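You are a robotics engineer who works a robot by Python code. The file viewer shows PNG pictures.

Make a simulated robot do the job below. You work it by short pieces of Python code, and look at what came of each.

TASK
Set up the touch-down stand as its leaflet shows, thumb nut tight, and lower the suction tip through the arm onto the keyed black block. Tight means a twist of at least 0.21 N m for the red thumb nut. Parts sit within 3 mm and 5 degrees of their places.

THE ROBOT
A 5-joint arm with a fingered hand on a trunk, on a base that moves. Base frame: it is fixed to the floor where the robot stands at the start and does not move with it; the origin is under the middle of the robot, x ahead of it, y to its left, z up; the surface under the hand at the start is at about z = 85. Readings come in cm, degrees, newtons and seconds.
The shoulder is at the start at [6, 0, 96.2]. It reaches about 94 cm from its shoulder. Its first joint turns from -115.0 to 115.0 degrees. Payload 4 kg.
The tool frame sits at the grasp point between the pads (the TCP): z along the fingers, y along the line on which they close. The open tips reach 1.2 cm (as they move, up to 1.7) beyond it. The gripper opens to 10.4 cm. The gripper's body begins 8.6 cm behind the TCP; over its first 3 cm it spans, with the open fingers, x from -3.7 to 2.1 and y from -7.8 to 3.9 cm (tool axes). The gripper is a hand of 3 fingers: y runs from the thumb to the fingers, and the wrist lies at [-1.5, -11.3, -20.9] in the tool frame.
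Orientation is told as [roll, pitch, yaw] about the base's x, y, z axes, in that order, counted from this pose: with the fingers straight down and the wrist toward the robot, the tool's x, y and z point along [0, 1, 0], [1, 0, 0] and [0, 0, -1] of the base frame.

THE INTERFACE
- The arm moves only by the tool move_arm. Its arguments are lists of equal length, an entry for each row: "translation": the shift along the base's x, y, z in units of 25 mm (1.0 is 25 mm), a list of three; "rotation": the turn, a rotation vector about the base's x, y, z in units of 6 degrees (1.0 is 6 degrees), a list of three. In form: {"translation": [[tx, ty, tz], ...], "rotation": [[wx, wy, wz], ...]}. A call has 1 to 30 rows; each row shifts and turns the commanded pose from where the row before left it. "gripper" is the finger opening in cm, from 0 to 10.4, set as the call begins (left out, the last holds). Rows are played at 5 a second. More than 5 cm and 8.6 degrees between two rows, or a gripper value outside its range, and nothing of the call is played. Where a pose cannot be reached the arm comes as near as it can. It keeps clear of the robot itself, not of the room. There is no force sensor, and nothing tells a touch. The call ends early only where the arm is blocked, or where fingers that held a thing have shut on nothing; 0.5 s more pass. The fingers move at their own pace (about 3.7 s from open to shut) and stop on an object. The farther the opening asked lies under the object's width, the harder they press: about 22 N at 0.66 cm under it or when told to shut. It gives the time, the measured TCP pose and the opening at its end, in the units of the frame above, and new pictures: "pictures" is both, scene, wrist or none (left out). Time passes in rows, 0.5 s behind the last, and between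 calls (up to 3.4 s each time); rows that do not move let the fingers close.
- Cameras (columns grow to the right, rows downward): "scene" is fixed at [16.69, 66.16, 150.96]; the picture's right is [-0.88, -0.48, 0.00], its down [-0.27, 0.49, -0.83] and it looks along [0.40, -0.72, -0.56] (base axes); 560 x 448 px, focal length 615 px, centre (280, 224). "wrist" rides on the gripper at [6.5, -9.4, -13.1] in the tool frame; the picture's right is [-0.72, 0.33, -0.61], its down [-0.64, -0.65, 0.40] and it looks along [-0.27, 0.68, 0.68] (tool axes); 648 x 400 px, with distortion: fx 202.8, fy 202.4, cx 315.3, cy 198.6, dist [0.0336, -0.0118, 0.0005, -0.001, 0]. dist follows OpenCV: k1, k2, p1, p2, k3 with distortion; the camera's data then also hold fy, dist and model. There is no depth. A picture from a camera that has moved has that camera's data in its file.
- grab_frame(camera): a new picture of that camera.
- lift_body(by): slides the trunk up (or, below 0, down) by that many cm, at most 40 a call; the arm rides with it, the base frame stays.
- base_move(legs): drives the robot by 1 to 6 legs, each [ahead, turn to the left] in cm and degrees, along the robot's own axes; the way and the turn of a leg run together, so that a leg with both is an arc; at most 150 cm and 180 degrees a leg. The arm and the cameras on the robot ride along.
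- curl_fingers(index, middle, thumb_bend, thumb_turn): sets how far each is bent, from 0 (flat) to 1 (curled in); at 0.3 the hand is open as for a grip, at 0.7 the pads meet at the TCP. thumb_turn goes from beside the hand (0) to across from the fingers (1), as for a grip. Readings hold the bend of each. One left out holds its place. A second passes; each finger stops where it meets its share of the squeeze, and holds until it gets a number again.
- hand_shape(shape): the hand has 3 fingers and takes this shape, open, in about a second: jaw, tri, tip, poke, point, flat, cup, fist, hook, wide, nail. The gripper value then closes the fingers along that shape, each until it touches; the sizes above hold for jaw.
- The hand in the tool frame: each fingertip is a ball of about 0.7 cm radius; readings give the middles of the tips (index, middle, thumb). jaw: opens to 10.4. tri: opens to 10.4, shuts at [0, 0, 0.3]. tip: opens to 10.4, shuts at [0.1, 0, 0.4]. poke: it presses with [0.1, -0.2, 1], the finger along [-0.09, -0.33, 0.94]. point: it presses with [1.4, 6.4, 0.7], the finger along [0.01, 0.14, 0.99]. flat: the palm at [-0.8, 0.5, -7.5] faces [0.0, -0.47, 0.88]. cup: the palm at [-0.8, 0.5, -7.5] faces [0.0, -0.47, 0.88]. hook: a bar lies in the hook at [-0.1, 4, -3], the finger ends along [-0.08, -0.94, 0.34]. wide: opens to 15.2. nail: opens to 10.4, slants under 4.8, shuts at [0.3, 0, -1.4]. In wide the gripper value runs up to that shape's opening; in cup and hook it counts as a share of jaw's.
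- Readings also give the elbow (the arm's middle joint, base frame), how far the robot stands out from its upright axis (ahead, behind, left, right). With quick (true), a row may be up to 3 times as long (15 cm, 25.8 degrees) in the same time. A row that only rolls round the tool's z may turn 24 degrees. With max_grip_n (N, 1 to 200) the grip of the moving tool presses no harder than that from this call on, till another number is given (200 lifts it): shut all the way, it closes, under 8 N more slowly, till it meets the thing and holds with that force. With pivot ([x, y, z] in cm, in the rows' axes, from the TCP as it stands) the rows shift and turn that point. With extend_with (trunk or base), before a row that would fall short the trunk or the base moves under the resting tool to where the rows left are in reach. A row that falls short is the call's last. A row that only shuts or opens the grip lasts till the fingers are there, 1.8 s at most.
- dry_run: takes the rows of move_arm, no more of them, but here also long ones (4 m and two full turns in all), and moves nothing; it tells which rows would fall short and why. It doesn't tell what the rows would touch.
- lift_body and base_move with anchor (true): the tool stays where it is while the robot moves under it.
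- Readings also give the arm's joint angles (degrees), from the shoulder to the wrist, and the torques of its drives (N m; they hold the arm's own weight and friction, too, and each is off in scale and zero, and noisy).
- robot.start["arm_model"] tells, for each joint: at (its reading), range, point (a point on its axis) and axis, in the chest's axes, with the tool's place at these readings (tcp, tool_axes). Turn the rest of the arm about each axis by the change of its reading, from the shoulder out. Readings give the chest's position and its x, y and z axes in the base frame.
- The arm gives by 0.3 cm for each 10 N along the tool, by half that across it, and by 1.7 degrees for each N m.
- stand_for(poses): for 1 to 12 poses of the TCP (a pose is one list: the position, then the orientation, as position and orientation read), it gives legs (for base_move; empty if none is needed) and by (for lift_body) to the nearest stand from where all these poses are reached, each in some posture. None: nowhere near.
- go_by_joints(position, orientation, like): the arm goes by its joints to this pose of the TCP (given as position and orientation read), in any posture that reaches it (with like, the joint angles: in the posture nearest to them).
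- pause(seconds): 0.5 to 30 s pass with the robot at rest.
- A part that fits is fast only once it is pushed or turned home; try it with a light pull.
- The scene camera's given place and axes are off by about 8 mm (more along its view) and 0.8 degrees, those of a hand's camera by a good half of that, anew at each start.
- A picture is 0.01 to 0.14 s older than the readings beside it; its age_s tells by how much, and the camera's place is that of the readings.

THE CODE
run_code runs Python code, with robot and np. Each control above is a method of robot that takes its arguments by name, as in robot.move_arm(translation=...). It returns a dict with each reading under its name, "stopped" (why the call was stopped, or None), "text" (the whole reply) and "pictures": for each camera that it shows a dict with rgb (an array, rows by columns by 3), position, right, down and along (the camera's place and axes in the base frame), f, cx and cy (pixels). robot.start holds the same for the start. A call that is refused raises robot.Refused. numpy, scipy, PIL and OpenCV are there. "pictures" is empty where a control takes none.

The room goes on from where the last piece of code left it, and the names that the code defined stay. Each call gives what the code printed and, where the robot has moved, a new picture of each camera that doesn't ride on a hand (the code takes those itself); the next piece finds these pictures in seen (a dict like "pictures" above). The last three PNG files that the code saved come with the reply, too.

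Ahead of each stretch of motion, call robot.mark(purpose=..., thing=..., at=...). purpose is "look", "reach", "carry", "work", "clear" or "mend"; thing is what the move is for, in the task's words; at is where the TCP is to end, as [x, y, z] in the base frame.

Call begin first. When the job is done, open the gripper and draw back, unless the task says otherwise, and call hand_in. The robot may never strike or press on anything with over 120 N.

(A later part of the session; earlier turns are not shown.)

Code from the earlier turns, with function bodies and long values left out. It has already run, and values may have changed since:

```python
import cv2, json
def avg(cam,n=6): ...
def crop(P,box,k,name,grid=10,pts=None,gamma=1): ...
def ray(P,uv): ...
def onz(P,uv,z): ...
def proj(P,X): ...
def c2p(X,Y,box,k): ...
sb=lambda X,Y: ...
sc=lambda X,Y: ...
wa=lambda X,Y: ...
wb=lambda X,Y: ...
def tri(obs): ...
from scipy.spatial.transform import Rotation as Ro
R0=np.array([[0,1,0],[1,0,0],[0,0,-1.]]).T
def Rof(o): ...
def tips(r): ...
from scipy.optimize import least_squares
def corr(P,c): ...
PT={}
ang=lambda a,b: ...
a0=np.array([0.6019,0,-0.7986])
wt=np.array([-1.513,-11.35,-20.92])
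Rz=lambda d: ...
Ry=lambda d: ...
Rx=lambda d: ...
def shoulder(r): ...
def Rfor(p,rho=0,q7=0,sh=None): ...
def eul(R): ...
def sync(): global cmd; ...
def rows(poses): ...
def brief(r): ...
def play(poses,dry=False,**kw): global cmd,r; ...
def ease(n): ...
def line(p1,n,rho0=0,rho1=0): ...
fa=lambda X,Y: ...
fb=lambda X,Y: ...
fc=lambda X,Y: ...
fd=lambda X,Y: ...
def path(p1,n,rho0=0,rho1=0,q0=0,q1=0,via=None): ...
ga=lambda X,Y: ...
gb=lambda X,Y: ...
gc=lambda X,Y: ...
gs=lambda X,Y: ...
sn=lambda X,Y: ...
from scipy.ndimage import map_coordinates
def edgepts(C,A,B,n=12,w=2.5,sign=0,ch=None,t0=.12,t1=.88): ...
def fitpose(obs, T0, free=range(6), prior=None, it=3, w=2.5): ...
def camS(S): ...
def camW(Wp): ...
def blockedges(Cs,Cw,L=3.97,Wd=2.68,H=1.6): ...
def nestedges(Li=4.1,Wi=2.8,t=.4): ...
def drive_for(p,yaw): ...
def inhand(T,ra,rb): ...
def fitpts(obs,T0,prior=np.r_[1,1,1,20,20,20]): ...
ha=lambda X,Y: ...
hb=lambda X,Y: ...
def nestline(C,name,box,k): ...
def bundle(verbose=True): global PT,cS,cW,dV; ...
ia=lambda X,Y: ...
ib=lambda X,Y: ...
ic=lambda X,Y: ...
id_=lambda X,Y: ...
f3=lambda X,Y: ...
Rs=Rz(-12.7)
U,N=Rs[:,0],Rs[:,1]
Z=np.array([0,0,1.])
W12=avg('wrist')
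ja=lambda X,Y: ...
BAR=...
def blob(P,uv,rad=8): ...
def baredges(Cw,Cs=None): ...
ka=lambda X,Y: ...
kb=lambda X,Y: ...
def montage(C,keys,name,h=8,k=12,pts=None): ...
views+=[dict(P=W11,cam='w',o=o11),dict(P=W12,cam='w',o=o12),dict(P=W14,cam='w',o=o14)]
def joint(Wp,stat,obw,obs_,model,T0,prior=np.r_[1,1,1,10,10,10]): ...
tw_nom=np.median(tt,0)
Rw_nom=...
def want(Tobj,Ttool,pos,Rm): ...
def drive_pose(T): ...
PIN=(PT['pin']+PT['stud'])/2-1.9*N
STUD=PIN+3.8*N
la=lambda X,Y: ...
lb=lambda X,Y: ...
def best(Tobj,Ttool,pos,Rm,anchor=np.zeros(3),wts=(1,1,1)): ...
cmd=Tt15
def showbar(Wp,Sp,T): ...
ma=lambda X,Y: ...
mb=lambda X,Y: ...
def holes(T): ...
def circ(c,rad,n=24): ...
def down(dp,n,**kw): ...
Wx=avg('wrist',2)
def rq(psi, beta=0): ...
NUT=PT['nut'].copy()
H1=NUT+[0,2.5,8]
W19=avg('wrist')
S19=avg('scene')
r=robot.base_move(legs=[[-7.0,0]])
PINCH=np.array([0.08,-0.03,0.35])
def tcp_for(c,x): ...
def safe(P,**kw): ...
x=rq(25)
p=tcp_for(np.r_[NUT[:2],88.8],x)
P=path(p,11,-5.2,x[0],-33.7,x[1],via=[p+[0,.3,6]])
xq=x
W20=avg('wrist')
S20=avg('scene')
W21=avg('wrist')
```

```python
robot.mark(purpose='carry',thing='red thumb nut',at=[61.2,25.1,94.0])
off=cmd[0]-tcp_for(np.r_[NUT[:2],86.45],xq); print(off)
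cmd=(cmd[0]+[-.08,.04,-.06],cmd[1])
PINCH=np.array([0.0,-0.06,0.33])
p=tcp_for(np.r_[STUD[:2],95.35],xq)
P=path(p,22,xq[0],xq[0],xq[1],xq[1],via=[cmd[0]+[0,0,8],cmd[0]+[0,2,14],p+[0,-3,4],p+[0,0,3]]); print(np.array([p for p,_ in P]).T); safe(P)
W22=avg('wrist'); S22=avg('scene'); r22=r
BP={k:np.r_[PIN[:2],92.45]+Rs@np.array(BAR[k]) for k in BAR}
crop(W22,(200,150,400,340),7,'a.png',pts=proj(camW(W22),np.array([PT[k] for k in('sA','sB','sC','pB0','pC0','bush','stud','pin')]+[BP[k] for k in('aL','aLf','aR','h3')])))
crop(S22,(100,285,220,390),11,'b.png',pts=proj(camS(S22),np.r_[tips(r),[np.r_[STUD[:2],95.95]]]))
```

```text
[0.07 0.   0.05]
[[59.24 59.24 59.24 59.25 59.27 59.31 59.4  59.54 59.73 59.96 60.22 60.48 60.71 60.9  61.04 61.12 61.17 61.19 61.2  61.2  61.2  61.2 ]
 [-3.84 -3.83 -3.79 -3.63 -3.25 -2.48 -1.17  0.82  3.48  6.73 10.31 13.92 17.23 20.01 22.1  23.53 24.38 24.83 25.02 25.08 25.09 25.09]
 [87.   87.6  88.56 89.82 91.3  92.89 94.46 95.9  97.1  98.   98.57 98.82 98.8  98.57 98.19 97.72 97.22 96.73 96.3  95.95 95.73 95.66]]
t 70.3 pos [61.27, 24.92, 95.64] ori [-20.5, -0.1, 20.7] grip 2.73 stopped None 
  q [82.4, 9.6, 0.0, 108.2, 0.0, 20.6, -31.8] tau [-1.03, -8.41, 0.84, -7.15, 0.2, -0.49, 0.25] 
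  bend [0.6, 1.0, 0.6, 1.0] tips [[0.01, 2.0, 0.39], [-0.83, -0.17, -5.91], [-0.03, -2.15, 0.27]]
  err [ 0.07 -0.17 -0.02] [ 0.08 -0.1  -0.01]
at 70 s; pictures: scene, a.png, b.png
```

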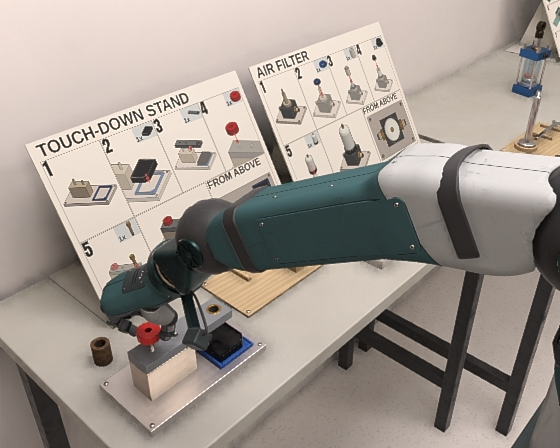

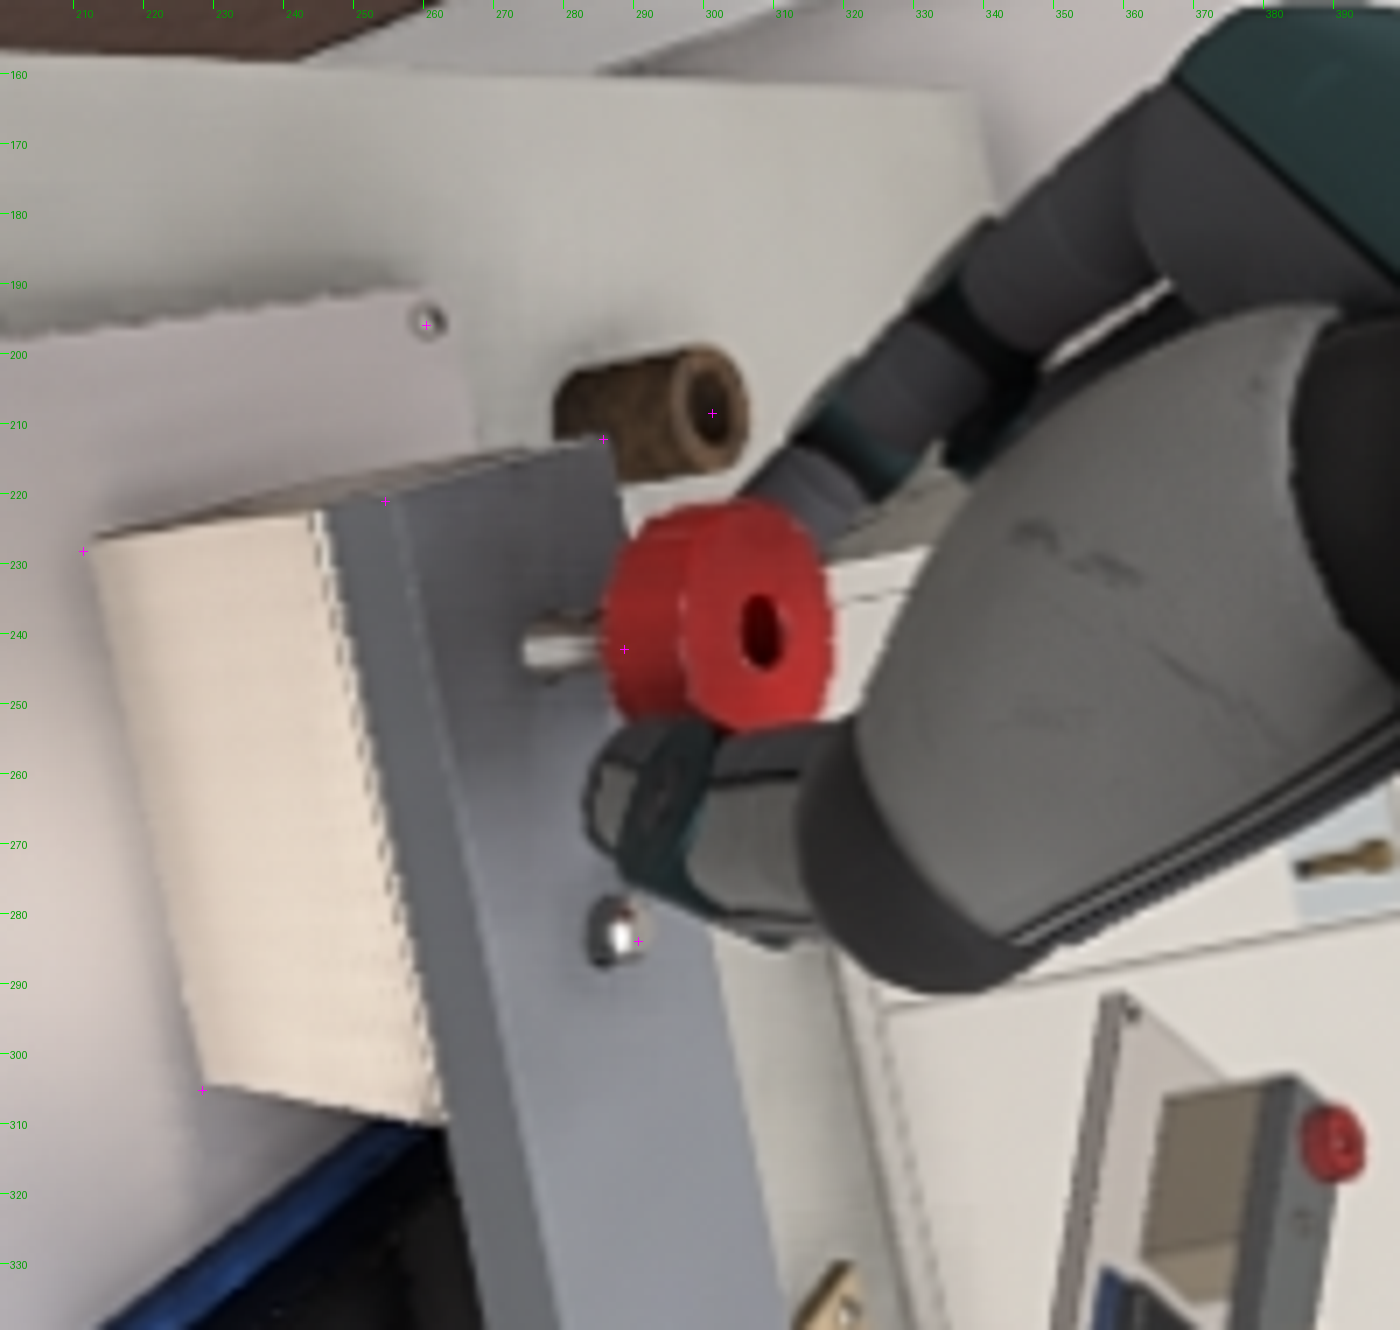

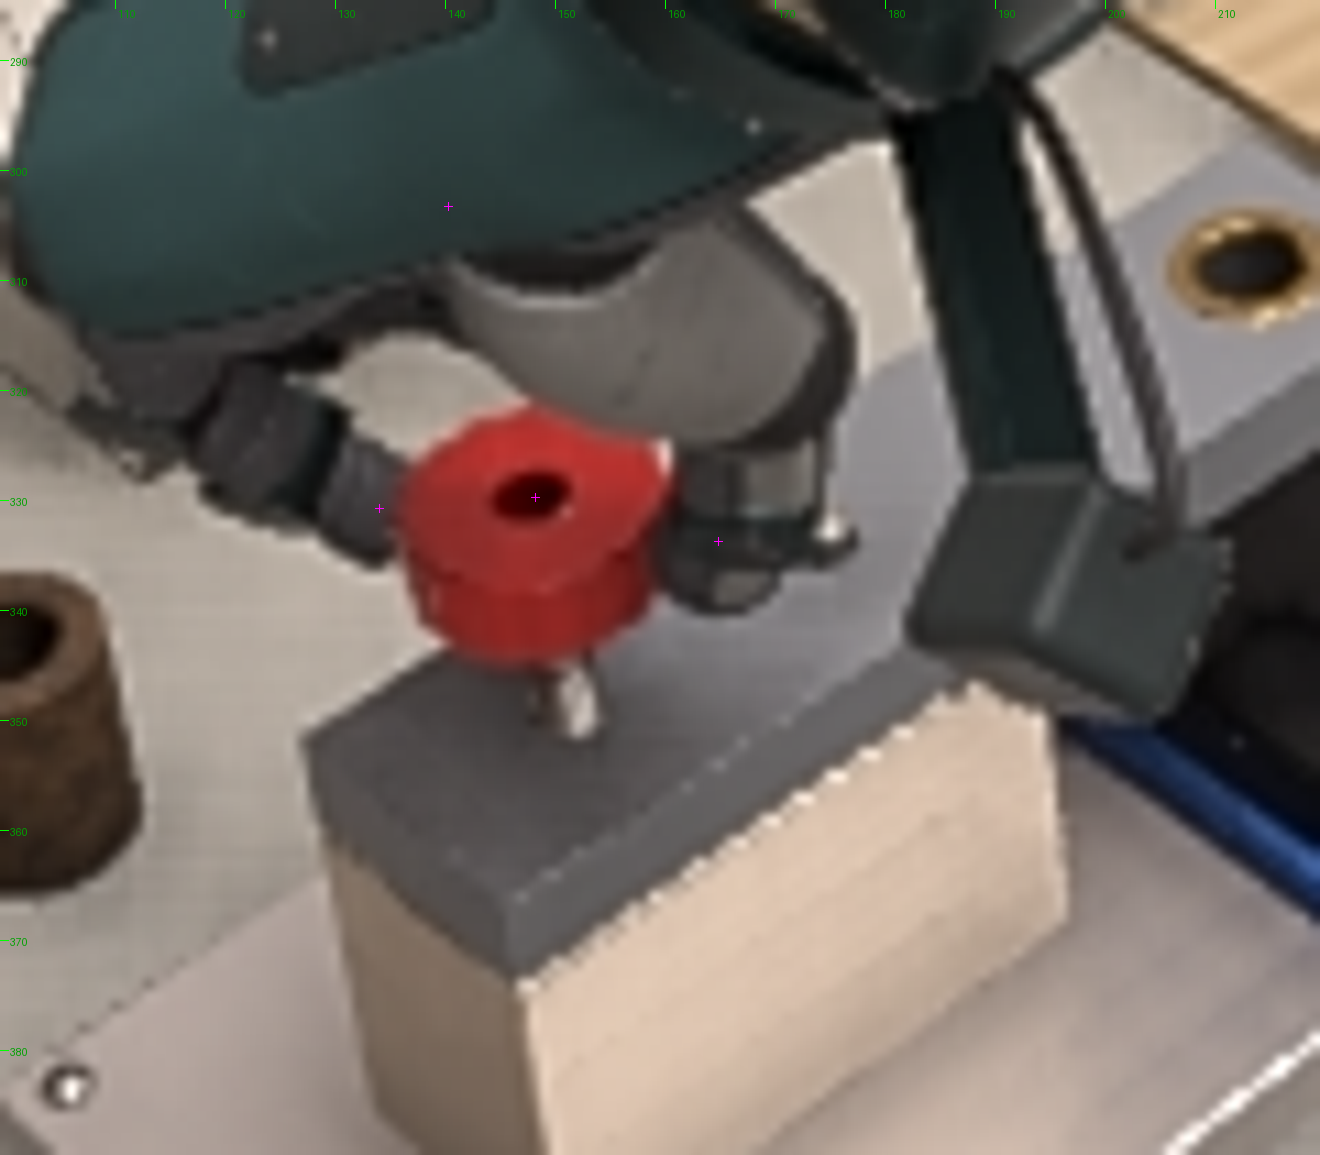

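```python
na=lambda X,Y:c2p(X,Y,(200,150),7); nb=lambda X,Y:c2p(X,Y,(100,285),11)
def rblob(P,uv,rad):
    Q=dict(P); Q['rgb']=np.repeat(P['rgb'][:,:,:1],3,2); return blob(Q,uv,rad)
st={'sA':na(427,320),'bush':na(711,408),'pB0':na(86,540),'pC0':na(204,1085),'pC':na(443,1126),'pB':na(318,510)}
hw=rblob(W22,na(761,631),8); hs=rblob(S22,nb(531,496),5.5); print(hw,hs,rblob(W21,hw,8))
Tn22,Tt22,C22=joint(W22,st,{'c':hw},{'c':hs},{'c':[0,0,0]},(np.r_[STUD[:2],95.95],np.eye(3)))
print(Tn22[0],(Tn22[0]-STUD)@Rs,'tool',Tt22[0],cmd[0])
c=Tn22[0]; X=np.r_[circ(c,1.55),circ(c-[0,0,1.3],1.55),circ(np.r_[STUD[:2],92.45],.4,12),circ(np.r_[PIN[:2],92.45],.4,12),circ(np.r_[STUD[:2],93.2],.4,12)]
crop(W22,(265,210,330,295),12,'a.png',pts=proj(C22,X),gamma=.7); crop(S22,(125,310,175,360),20,'b.png',pts=proj(camS(S22),X),gamma=.7)
```

```text
[308.26 239.96] [147.76 329.78] [308.14 239.77]
res px [ 0.1 -0.2  0.2 -0.1 -0.1  0.3 -0.1 -0.6  0.3  0.1 -0.5  0.4 -0.  -0.   0.  -0. ] cam [-0.02  0.13 -0.02  0.01  0.01 -0.02]
[61.41 24.82 95.72] [ 0.25 -0.09  2.29] tool [61.24 24.98 95.58] [61.2  25.09 95.66]
at 70 s; pictures: a.png, b.png
```

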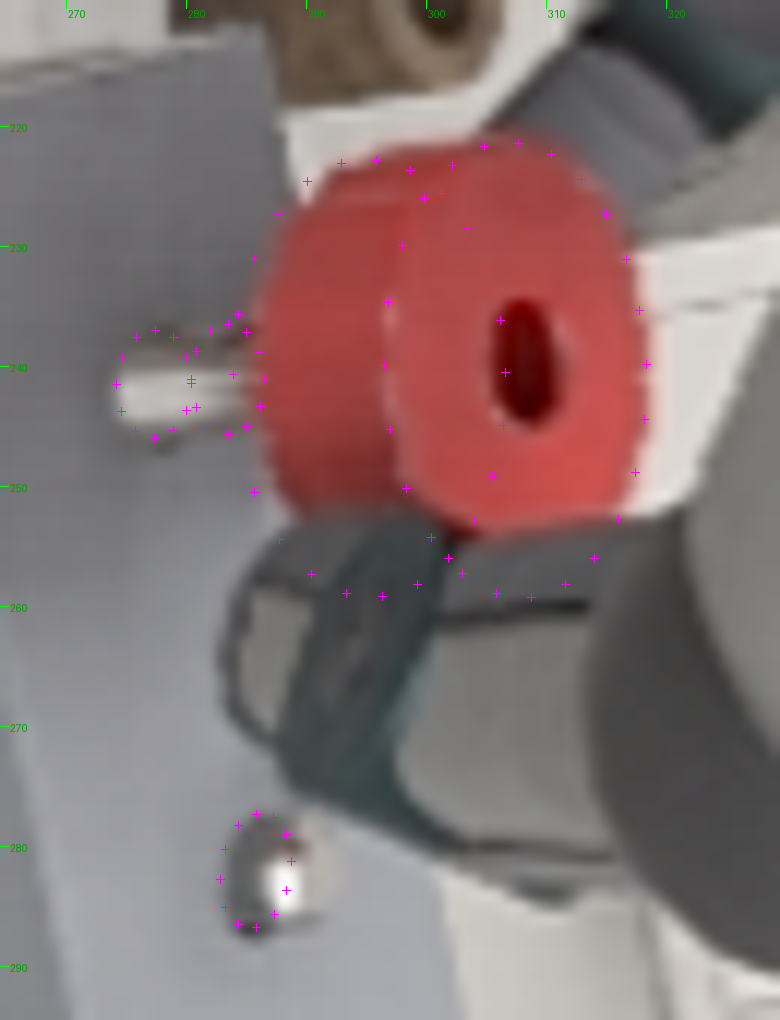

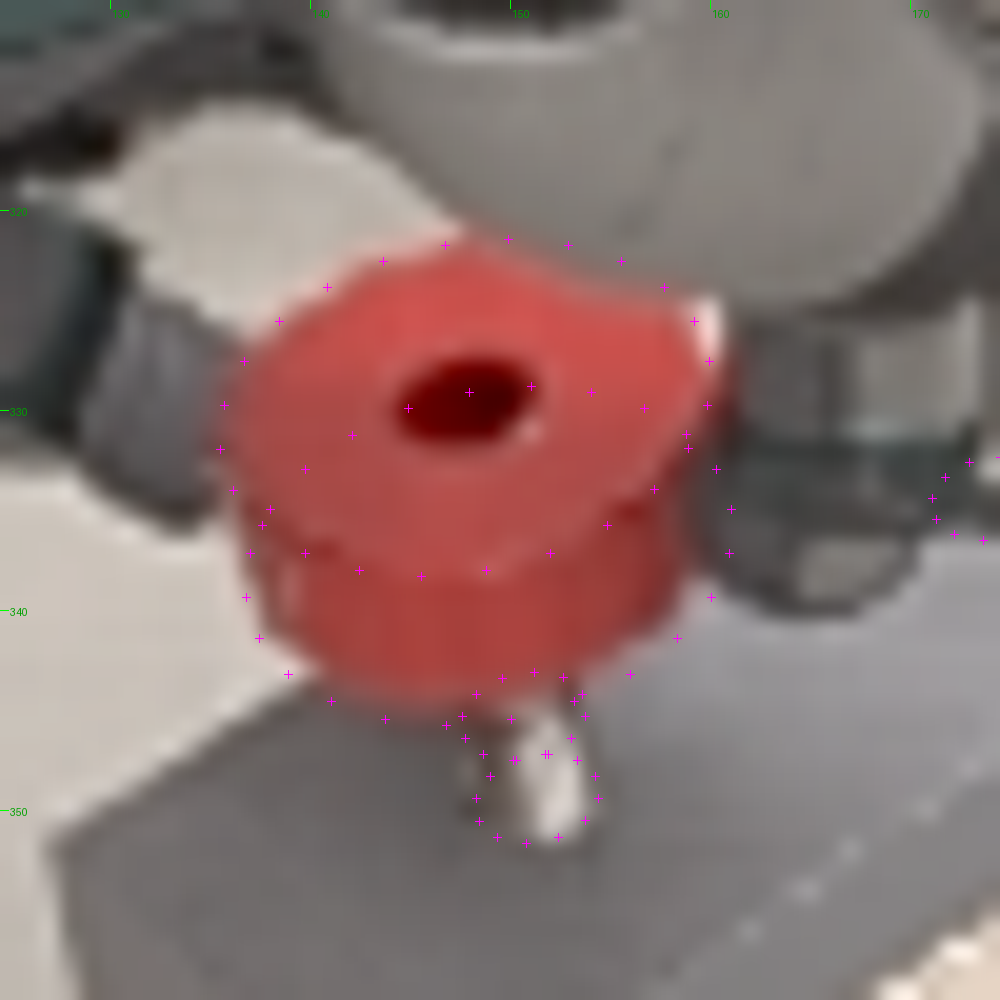

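```python
m21=montage(camW(W21),['wA','wB','wC','sD','sC'],'a.png')
m22=montage(C22,['sA','sB','sC','wB','bush','wA'],'b.png')
m20=montage(camW(W20),['wA','wB','wC','sD','sC','nut'],'c.png')
```

```text
at 70 s; pictures: a.png, b.png, c.png
```

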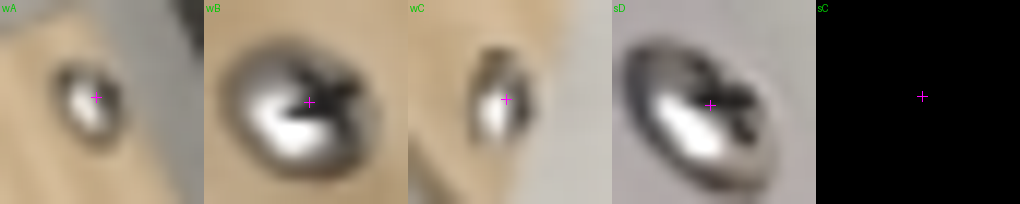

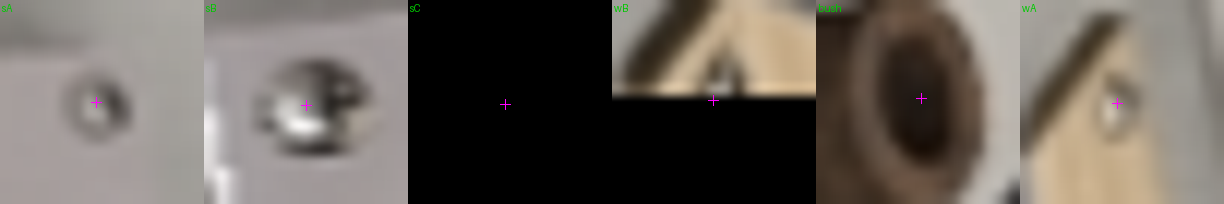

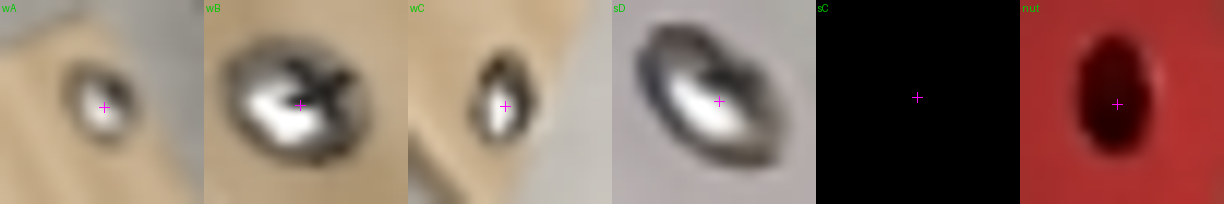

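```python
o21=dict([m21(88,106),m21(301,110),m21(501,99),m21(700,118)])
o20=dict([m20(100,103),m20(297,102),m20(504,100),m20(711,96),m20(1113,95)])
o22=dict(st); o22.update([m22(97,107),m22(312,107),m22(1118,107)])
views+=[dict(P=W20,cam='w',o=o20),dict(P=W21,cam='w',o=o21),dict(P=W22,cam='w',o=o22)]
bundle(False); print(cS,cW,{k:PT[k] for k in('nut','stud','pin','pC','wB')})
PIN=(PT['pin']+PT['stud'])/2-1.9*N; STUD=PIN+3.8*N
C21=views[-2]['C']; C22=views[-1]['C']
c21=onz(C21,rblob(W21,hw,8),PT['nut'][2]); dist=np.linalg.norm(c21-C21['position']); print('nut when pinched',c21-PT['nut'],dist)
o,d=ray(C22,hw); c=o+d*dist; print('by distance',c,(c-STUD)@Rs)
print('scene on that height',(onz(camS(S22),hs,c[2])-STUD)@Rs, 'tri',(tri([(C22,hw),(camS(S22),hs)])[0]-STUD)@Rs)
def toolof(C):
    M=np.c_[C['right'],C['down'],C['along']]@Ro.from_rotvec(np.radians(cW[3:])).as_matrix().T; Rt=M@Rw_nom.T
    return C['position']-M@cW[:3]-Rt@tw_nom,Rt
t=toolof(C22); print(t[0],t[1].T@(c-t[0]),'tips mid',(t[0]+t[1]@np.array([0,-.07,.33])-STUD)@Rs)
```

```text
[-1.11  0.21 -0.09  0.55 -0.9  -0.57] [ 0.37 -0.09  0.    0.29  0.29 -0.05] {'nut': array([59.19, -3.91, 87.05]), 'stud': array([61.21, 24.99, 93.8 ]), 'pin': array([60.34, 21.3 , 93.05]), 'pC': array([58.09, 20.12, 91.04]), 'wB': array([58.58,  5.92, 85.53])}
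nut when pinched [0.07 0.07 0.  ] 17.17368048494079
by distance [61.26 24.94 95.85] [ 0.08 -0.04  2.43]
scene on that height [ 0.13 -0.01  2.43] tri [ 0.26 -0.09  2.29]
[61.26 25.03 95.59] [-0.17 -0.03 -0.21] tips mid [ 0.07 -0.09  1.86]
at 70 s; pictures: none, as the robot has not moved
```

```python
p=cmd[0]-.12*U+.04*N
play(path(p-.75*Z,5,xq[0],xq[0],xq[1],xq[1],via=[p]))
def nutlook(tag=''):
    global Wx,Sx
    Wx=avg('wrist',4); Sx=avg('scene',4)
    crop(Wx,(255,195,345,295),10,'a.png',pts=[hw],gamma=.7)
    crop(Sx,(120,310,185,375),15,'b.png',pts=proj(camS(Sx),np.array([np.r_[STUD[:2],z] for z in(94,94.5,95,95.5)])),gamma=.7)
nutlook(); print(rblob(Wx,hw,8)-hw)
```

```text
t 71.7 pos [61.16, 24.97, 94.83] ori [-20.4, 0.0, 20.5] grip 2.72 stopped None 
  q [82.4, 10.0, 0.0, 109.1, 0.0, 19.2, -31.7] tau [-0.97, -8.28, 1.0, -6.38, 0.12, -0.5, 0.23] 
  bend [0.6, 1.0, 0.6, 1.0] tips [[0.01, 2.0, 0.39], [-0.83, -0.17, -5.91], [-0.03, -2.15, 0.27]]
  err [ 0.07 -0.19 -0.08] [ 0.18 -0.   -0.27]
[0.06 0.06]
at 72 s; pictures: scene, a.png, b.png
```

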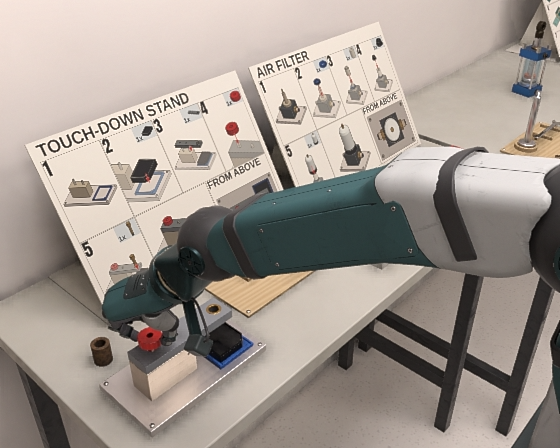

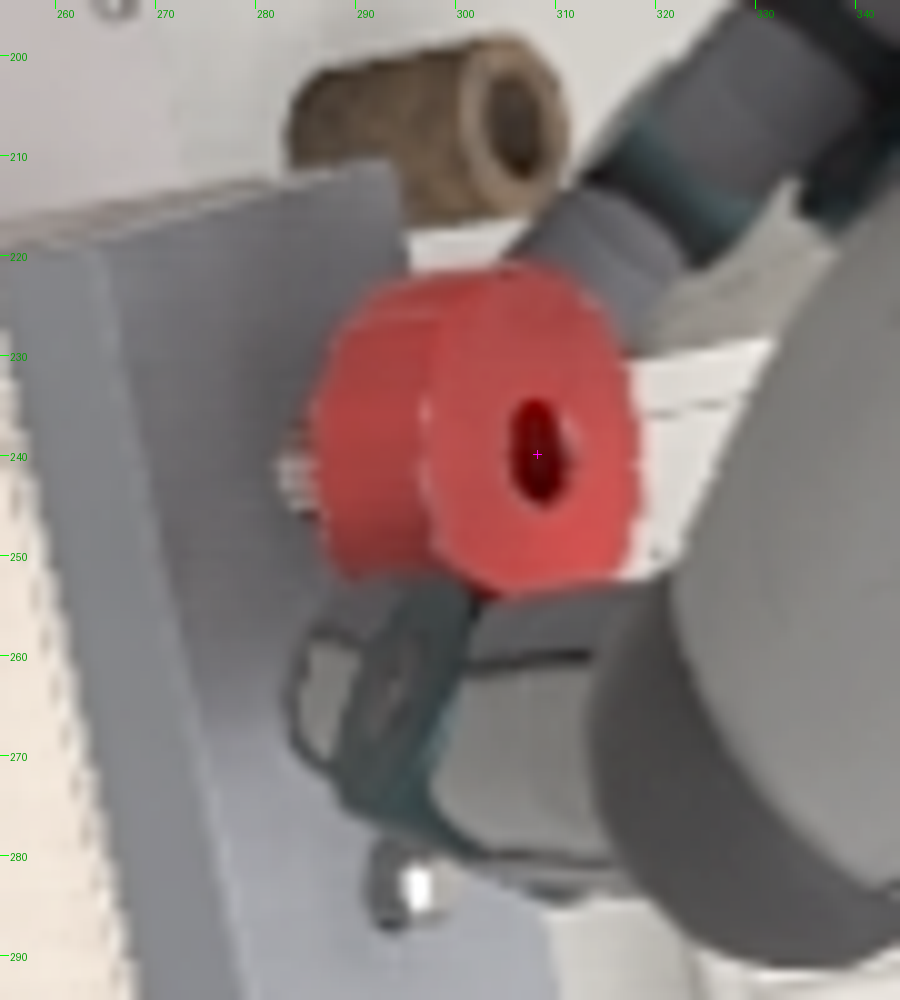

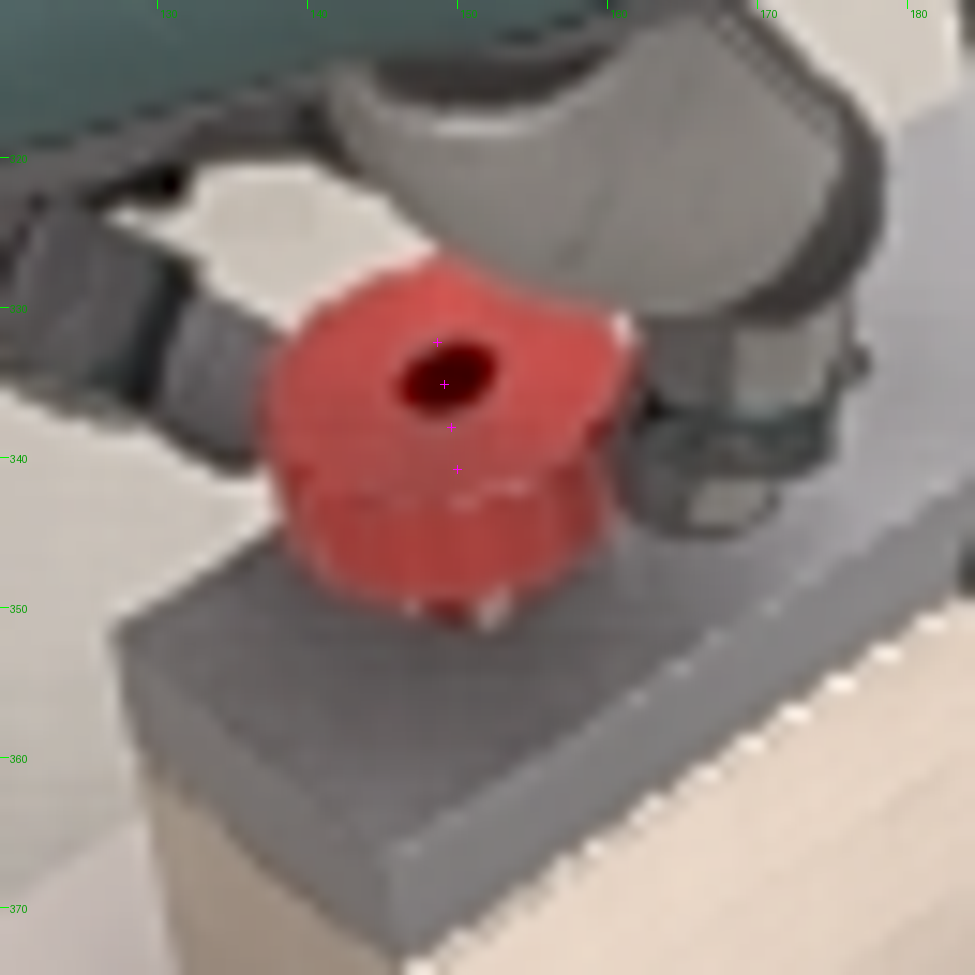

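```python
for i in range(3):
    down(-.36*Z,2)
    if r['joint torques'][1]>-7.3 or r['joint torques'][3]>-5.2: break
nutlook(); print(rblob(Wx,hw,8)-hw)
def nutz(Sx):
    zs=np.arange(93.5,96,.005); pp=proj(camS(Sx),np.c_[np.tile(STUD[:2],(len(zs),1)),zs])
    g=Sx['rgb'][:,:,0].astype(float); i=map_coordinates(cv2.GaussianBlur(g,(0,0),1),[pp[:,1],pp[:,0]],order=1).argmin()
    h=rblob(Sx,pp[i],5.5); e=np.linalg.norm(pp-h,axis=1); return round(zs[e.argmin()],3),(h-pp[e.argmin()]).round(2)
print(nutz(Sx))
```

```text
t 72.5 pos [61.13, 25.07, 94.42] ori [-20.4, 0.0, 20.5] grip 2.72 stopped None 
  q [82.4, 10.2, 0.0, 109.5, 0.0, 18.8, -31.7] tau [-0.83, -7.95, 1.2, -6.71, 0.17, -0.56, 0.3] 
  bend [0.6, 1.0, 0.6, 1.0] tips [[0.01, 2.0, 0.39], [-0.83, -0.17, -5.91], [-0.06, -2.11, 0.3]]
  err [ 0.04 -0.09 -0.13] [ 0.18 -0.   -0.27]
t 73.3 pos [61.21, 25.09, 94.28] ori [-20.4, -0.1, 20.5] grip 2.73 stopped None 
  q [82.3, 10.3, 0.0, 109.8, 0.0, 18.2, -31.7] tau [-2.24, -8.27, 1.04, -5.52, 0.11, -0.14, 0.38] 
  bend [0.59, 1.0, 0.6, 1.0] tips [[0.01, 2.0, 0.39], [-0.83, -0.17, -5.91], [-0.02, -2.09, 0.25]]
  err [ 0.12 -0.07  0.09] [ 0.18 -0.1  -0.27]
t 73.8 pos [61.24, 25.12, 94.13] ori [-20.5, -0.3, 20.5] grip 2.73 stopped None 
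  q [82.4, 10.5, 0.0, 109.9, 0.0, 17.8, -31.7] tau [-1.48, -4.43, 1.6, -3.56, 0.08, 0.3, 0.26] 
  bend [0.6, 1.0, 0.6, 1.0] tips [[0.01, 2.0, 0.39], [-0.83, -0.17, -5.91], [-0.02, -2.09, 0.25]]
  err [ 0.15 -0.04  0.3 ] [ 0.08 -0.3  -0.28]
[ 1.8  -0.03]
(np.float64(94.51), array([-0.02,  0.  ]))
at 74 s; pictures: scene, a.png, b.png
```

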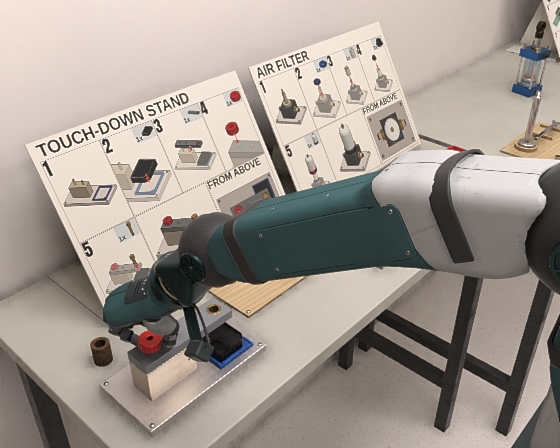

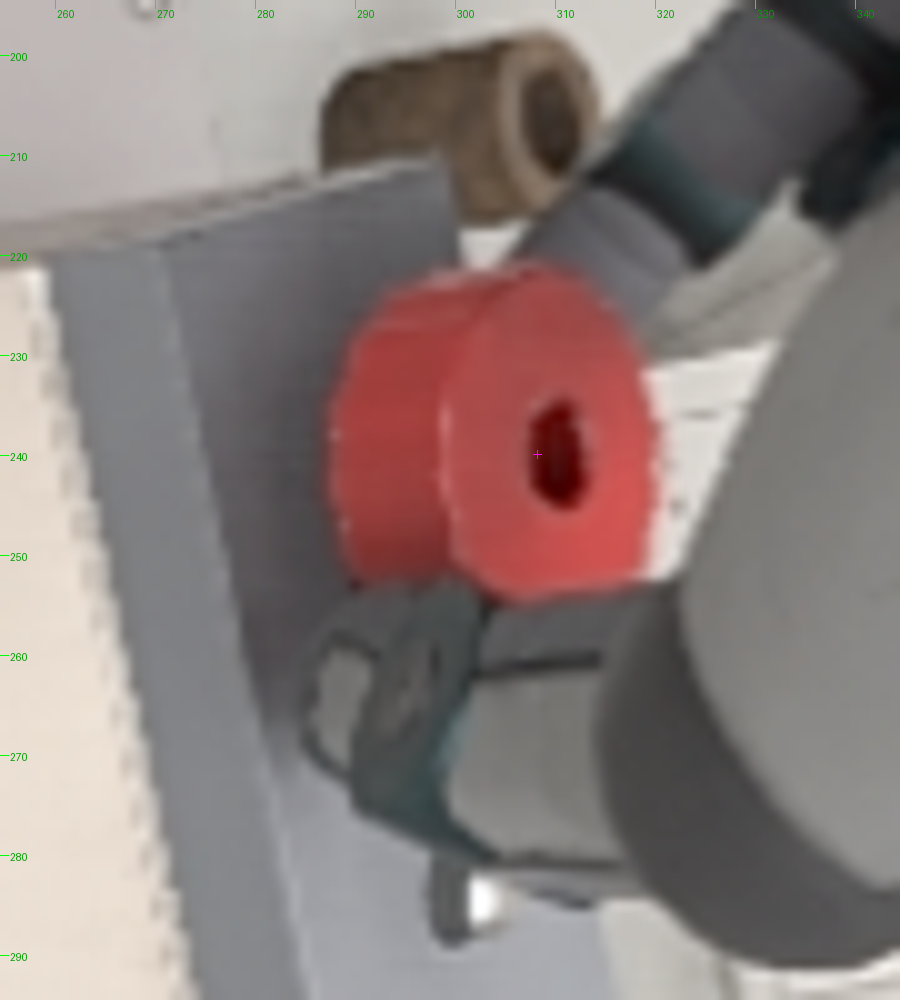

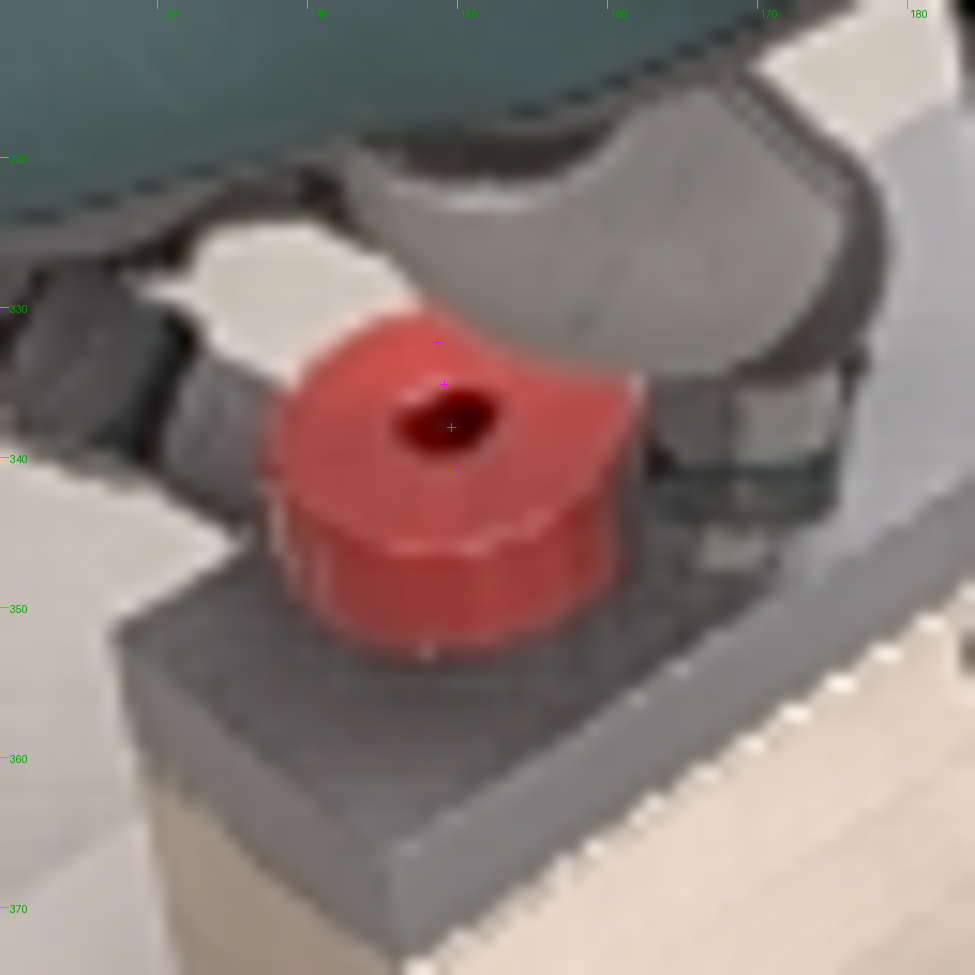

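```python
c0=cmd[0]+cmd[1]@PINCH; print(c0)
def trap(n,k=2):
    w=np.minimum(1,np.minimum(np.arange(1,n+1),np.arange(n,0,-1))/(k+1)); return np.cumsum(w)/w.sum()
def stroke(ps0,ps1,ca,cb,n=None,step=7.5):
    g=np.linspace(ps0,ps1,60); X=np.array([rq(v) for v in g]); Rr=[Rfor(ca,*x) for x in X]
    s=np.r_[0,np.cumsum([np.degrees(Ro.from_matrix(b@a.T).magnitude()) for a,b in zip(Rr,Rr[1:])])]
    n=n or int(np.ceil(s[-1]/step))+2; out=[]
    for t in trap(n):
        x=rq(np.interp(t*s[-1],s,g)); p=tcp_for(ca+(cb-ca)*t,x); out.append((p,Rfor(p,*x)))
    return out
robot.mark(purpose='work',thing='red thumb nut',at=[61.2,24.9,94.2])
c1=c0+[0,0,.2]
P=stroke(25,-32,c1,c1,step=6.5); safe(P,max_grip_n=7); psi=-32
nutlook(); print(nutz(Sx))
```

```text
[61.08 25.03 93.52]
t 77.1 pos [61.1, 24.76, 94.12] ori [28.0, -0.1, -40.6] grip 2.89 stopped None 
  q [86.9, 7.8, 0.0, 117.6, 0.0, 9.4, 41.5] tau [-0.28, -6.99, 1.25, -6.35, 0.09, -0.34, 0.26] 
  bend [0.6, 1.0, 0.59, 1.0] tips [[0.01, 2.0, 0.39], [-0.83, -0.17, -5.91], [0.07, -2.17, 0.3]]
  err [ 0.08 -0.11  0.11] [-0.1  -0.1   0.16]
(np.float64(94.49), array([ 0.6 , -0.08]))
at 77 s; pictures: scene, a.png, b.png
```

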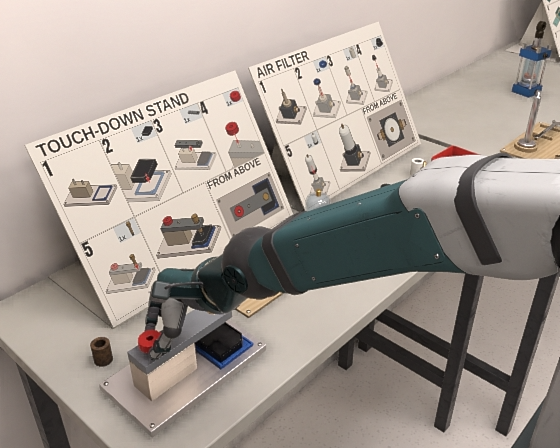

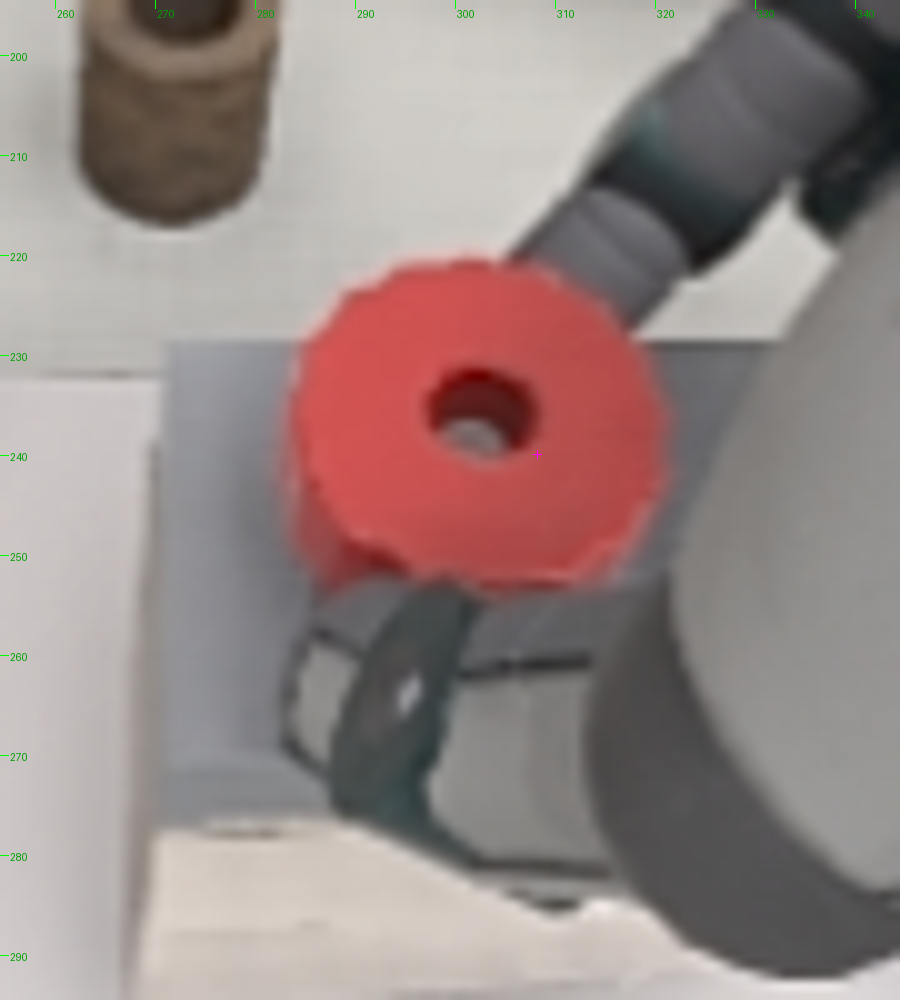

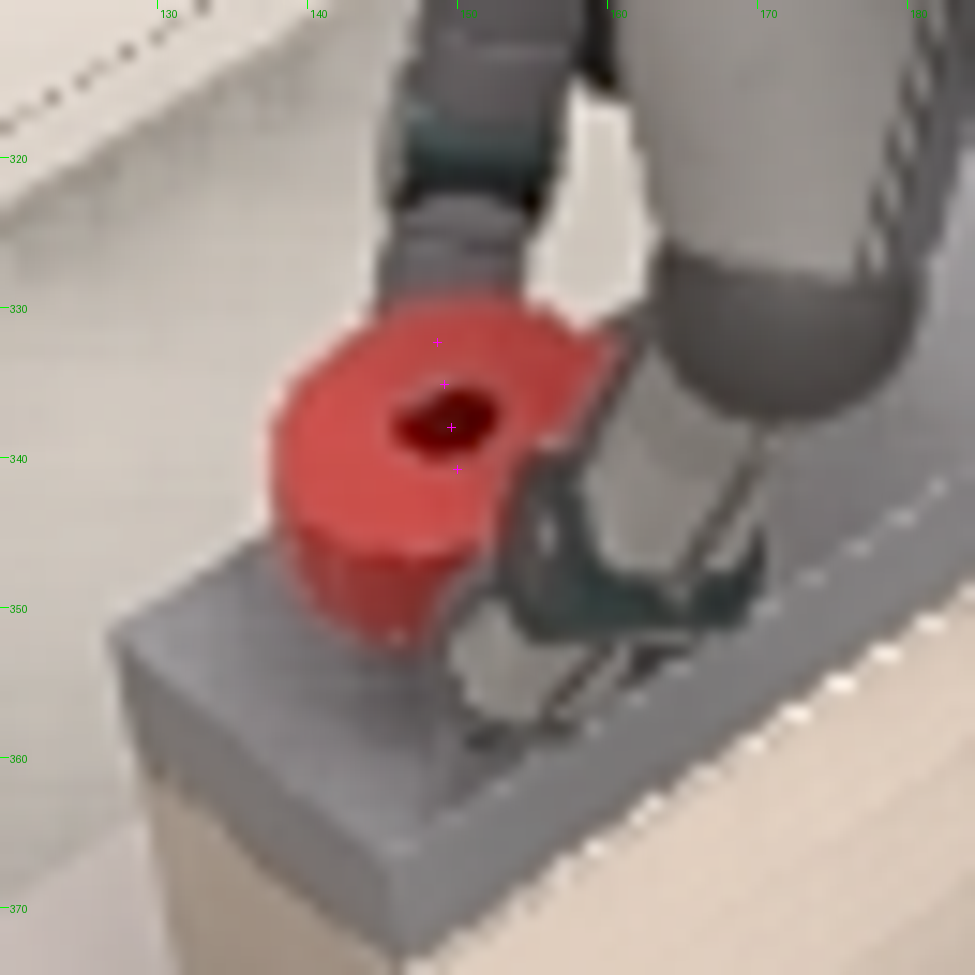

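```python
def nutz(Sx):
    zs=np.arange(93.5,96,.005); pp=proj(camS(Sx),np.c_[np.tile(STUD[:2],(len(zs),1)),zs])
    a=Sx['rgb'].astype(float); g=a[:,:,0]-a[:,:,1]
    m=(zs>93.6)&(zs<94.8); i=np.where(m)[0][map_coordinates(cv2.GaussianBlur(g,(0,0),1),[pp[m,1],pp[m,0]],order=1).argmin()]
    u,v=pp[i]; yy,xx=np.mgrid[:g.shape[0],:g.shape[1]]
    for k in range(4):
        dd=np.hypot(xx-u,(yy-v)*1.15); bg=np.median(g[(dd>4.5)&(dd<6)]); w=np.clip((bg*.85-g)/(bg*.3),0,1)*(dd<4.3); u,v=(w*xx).sum()/w.sum(),(w*yy).sum()/w.sum()
    e=np.abs(pp[:,1]-v); 
    # far and near outline of the nut in the columns left of the hole
    top=[];bot=[]
    for col in(141,142,143,144):
        pr=g[325:360,col]; w=np.clip((pr-15)/45,0,1); top.append(341-w[:16].sum()); bot.append(345+w[20:].sum())
    return round(zs[e.argmin()],3),round(u-pp[e.argmin(),0],2),np.mean(top).round(2),np.mean(bot).round(2)
print(nutz(Sx)); total=57
def cycle(c,a=42,b=-42,force=8,dz=-.03):
    global psi,total
    ca=cmd[0]+cmd[1]@PINCH
    safe([cmd]+stroke(psi,a,ca,c,step=8.2),gripper=4.0)
    safe([cmd]+stroke(a,b,c,c+[0,0,dz],step=7.5),gripper=1.9,max_grip_n=force); psi=b; total+=a-b
c2=c1+[0,0,.2]
for i in range(2):
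    cycle(c2,dz=-.1); nutlook(); print(total,nutz(Sx),tips(r)[[0,2],2])
```

```text
(np.float64(94.595), np.float64(0.37), np.float64(331.79), np.float64(352.13))
t 81.8 pos [61.11, 25.16, 94.31] ori [-42.9, 0.0, 39.5] grip 3.98 stopped None 
  q [80.7, 6.5, 0.0, 121.6, 0.0, -2.4, -56.9] tau [-1.13, -7.74, 1.32, -5.52, 0.14, -0.53, 0.34] 
  bend [0.54, 0.93, 0.55, 1.0] tips [[0.03, 2.64, 0.43], [-0.94, -0.38, -4.71], [-0.04, -2.81, 0.39]]
  err [ 0.13 -0.08  0.15] [-0.16 -0.    0.06]
t 86.7 pos [60.93, 24.84, 94.07] ori [42.6, 0.1, -51.0] grip 3.09 stopped None 
  q [87.1, 6.4, 0.0, 125.9, 0.0, -6.4, 56.9] tau [-0.51, -7.0, 1.06, -6.72, 0.14, -0.68, 0.29] 
  bend [0.6, 1.0, 0.58, 1.0] tips [[0.07, 2.1, 0.33], [-0.88, -0.19, -5.97], [0.0, -2.06, 0.2]]
  err [-0.01 -0.    0.01] [-0.14  0.1   0.13]
141 (np.float64(94.545), np.float64(0.2), np.float64(331.64), np.float64(351.59)) [93.87 93.93]
t 91.4 pos [61.07, 25.14, 94.06] ori [-42.7, 0.1, 39.7] grip 4.1 stopped None 
  q [80.6, 6.6, 0.0, 121.4, 0.0, -2.0, -57.0] tau [-1.26, -8.03, 1.05, -6.38, 0.12, -0.62, 0.29] 
  bend [0.55, 0.93, 0.54, 1.0] tips [[-0.05, 2.66, 0.38], [-0.94, -0.45, -4.68], [0.02, -2.69, 0.37]]
  err [ 0.09 -0.1  -0.1 ] [0.04 0.1  0.25]
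t 96.6 pos [61.01, 24.88, 94.05] ori [42.7, 0.0, -51.1] grip 2.71 stopped None 
  q [87.2, 6.4, 0.0, 125.8, 0.0, -6.1, 56.9] tau [0.3, -6.67, 1.15, -6.55, 0.05, -1.01, 0.31] 
  bend [0.6, 1.0, 0.59, 1.0] tips [[0.02, 2.01, 0.41], [-0.81, -0.23, -5.79], [0.01, -2.2, 0.32]]
  err [ 0.07  0.04 -0.01] [-0.04 -0.    0.04]
225 (np.float64(94.51), np.float64(0.12), np.float64(331.9), np.float64(351.91)) [93.76 93.82]
at 97 s; pictures: scene, a.png, b.png
```

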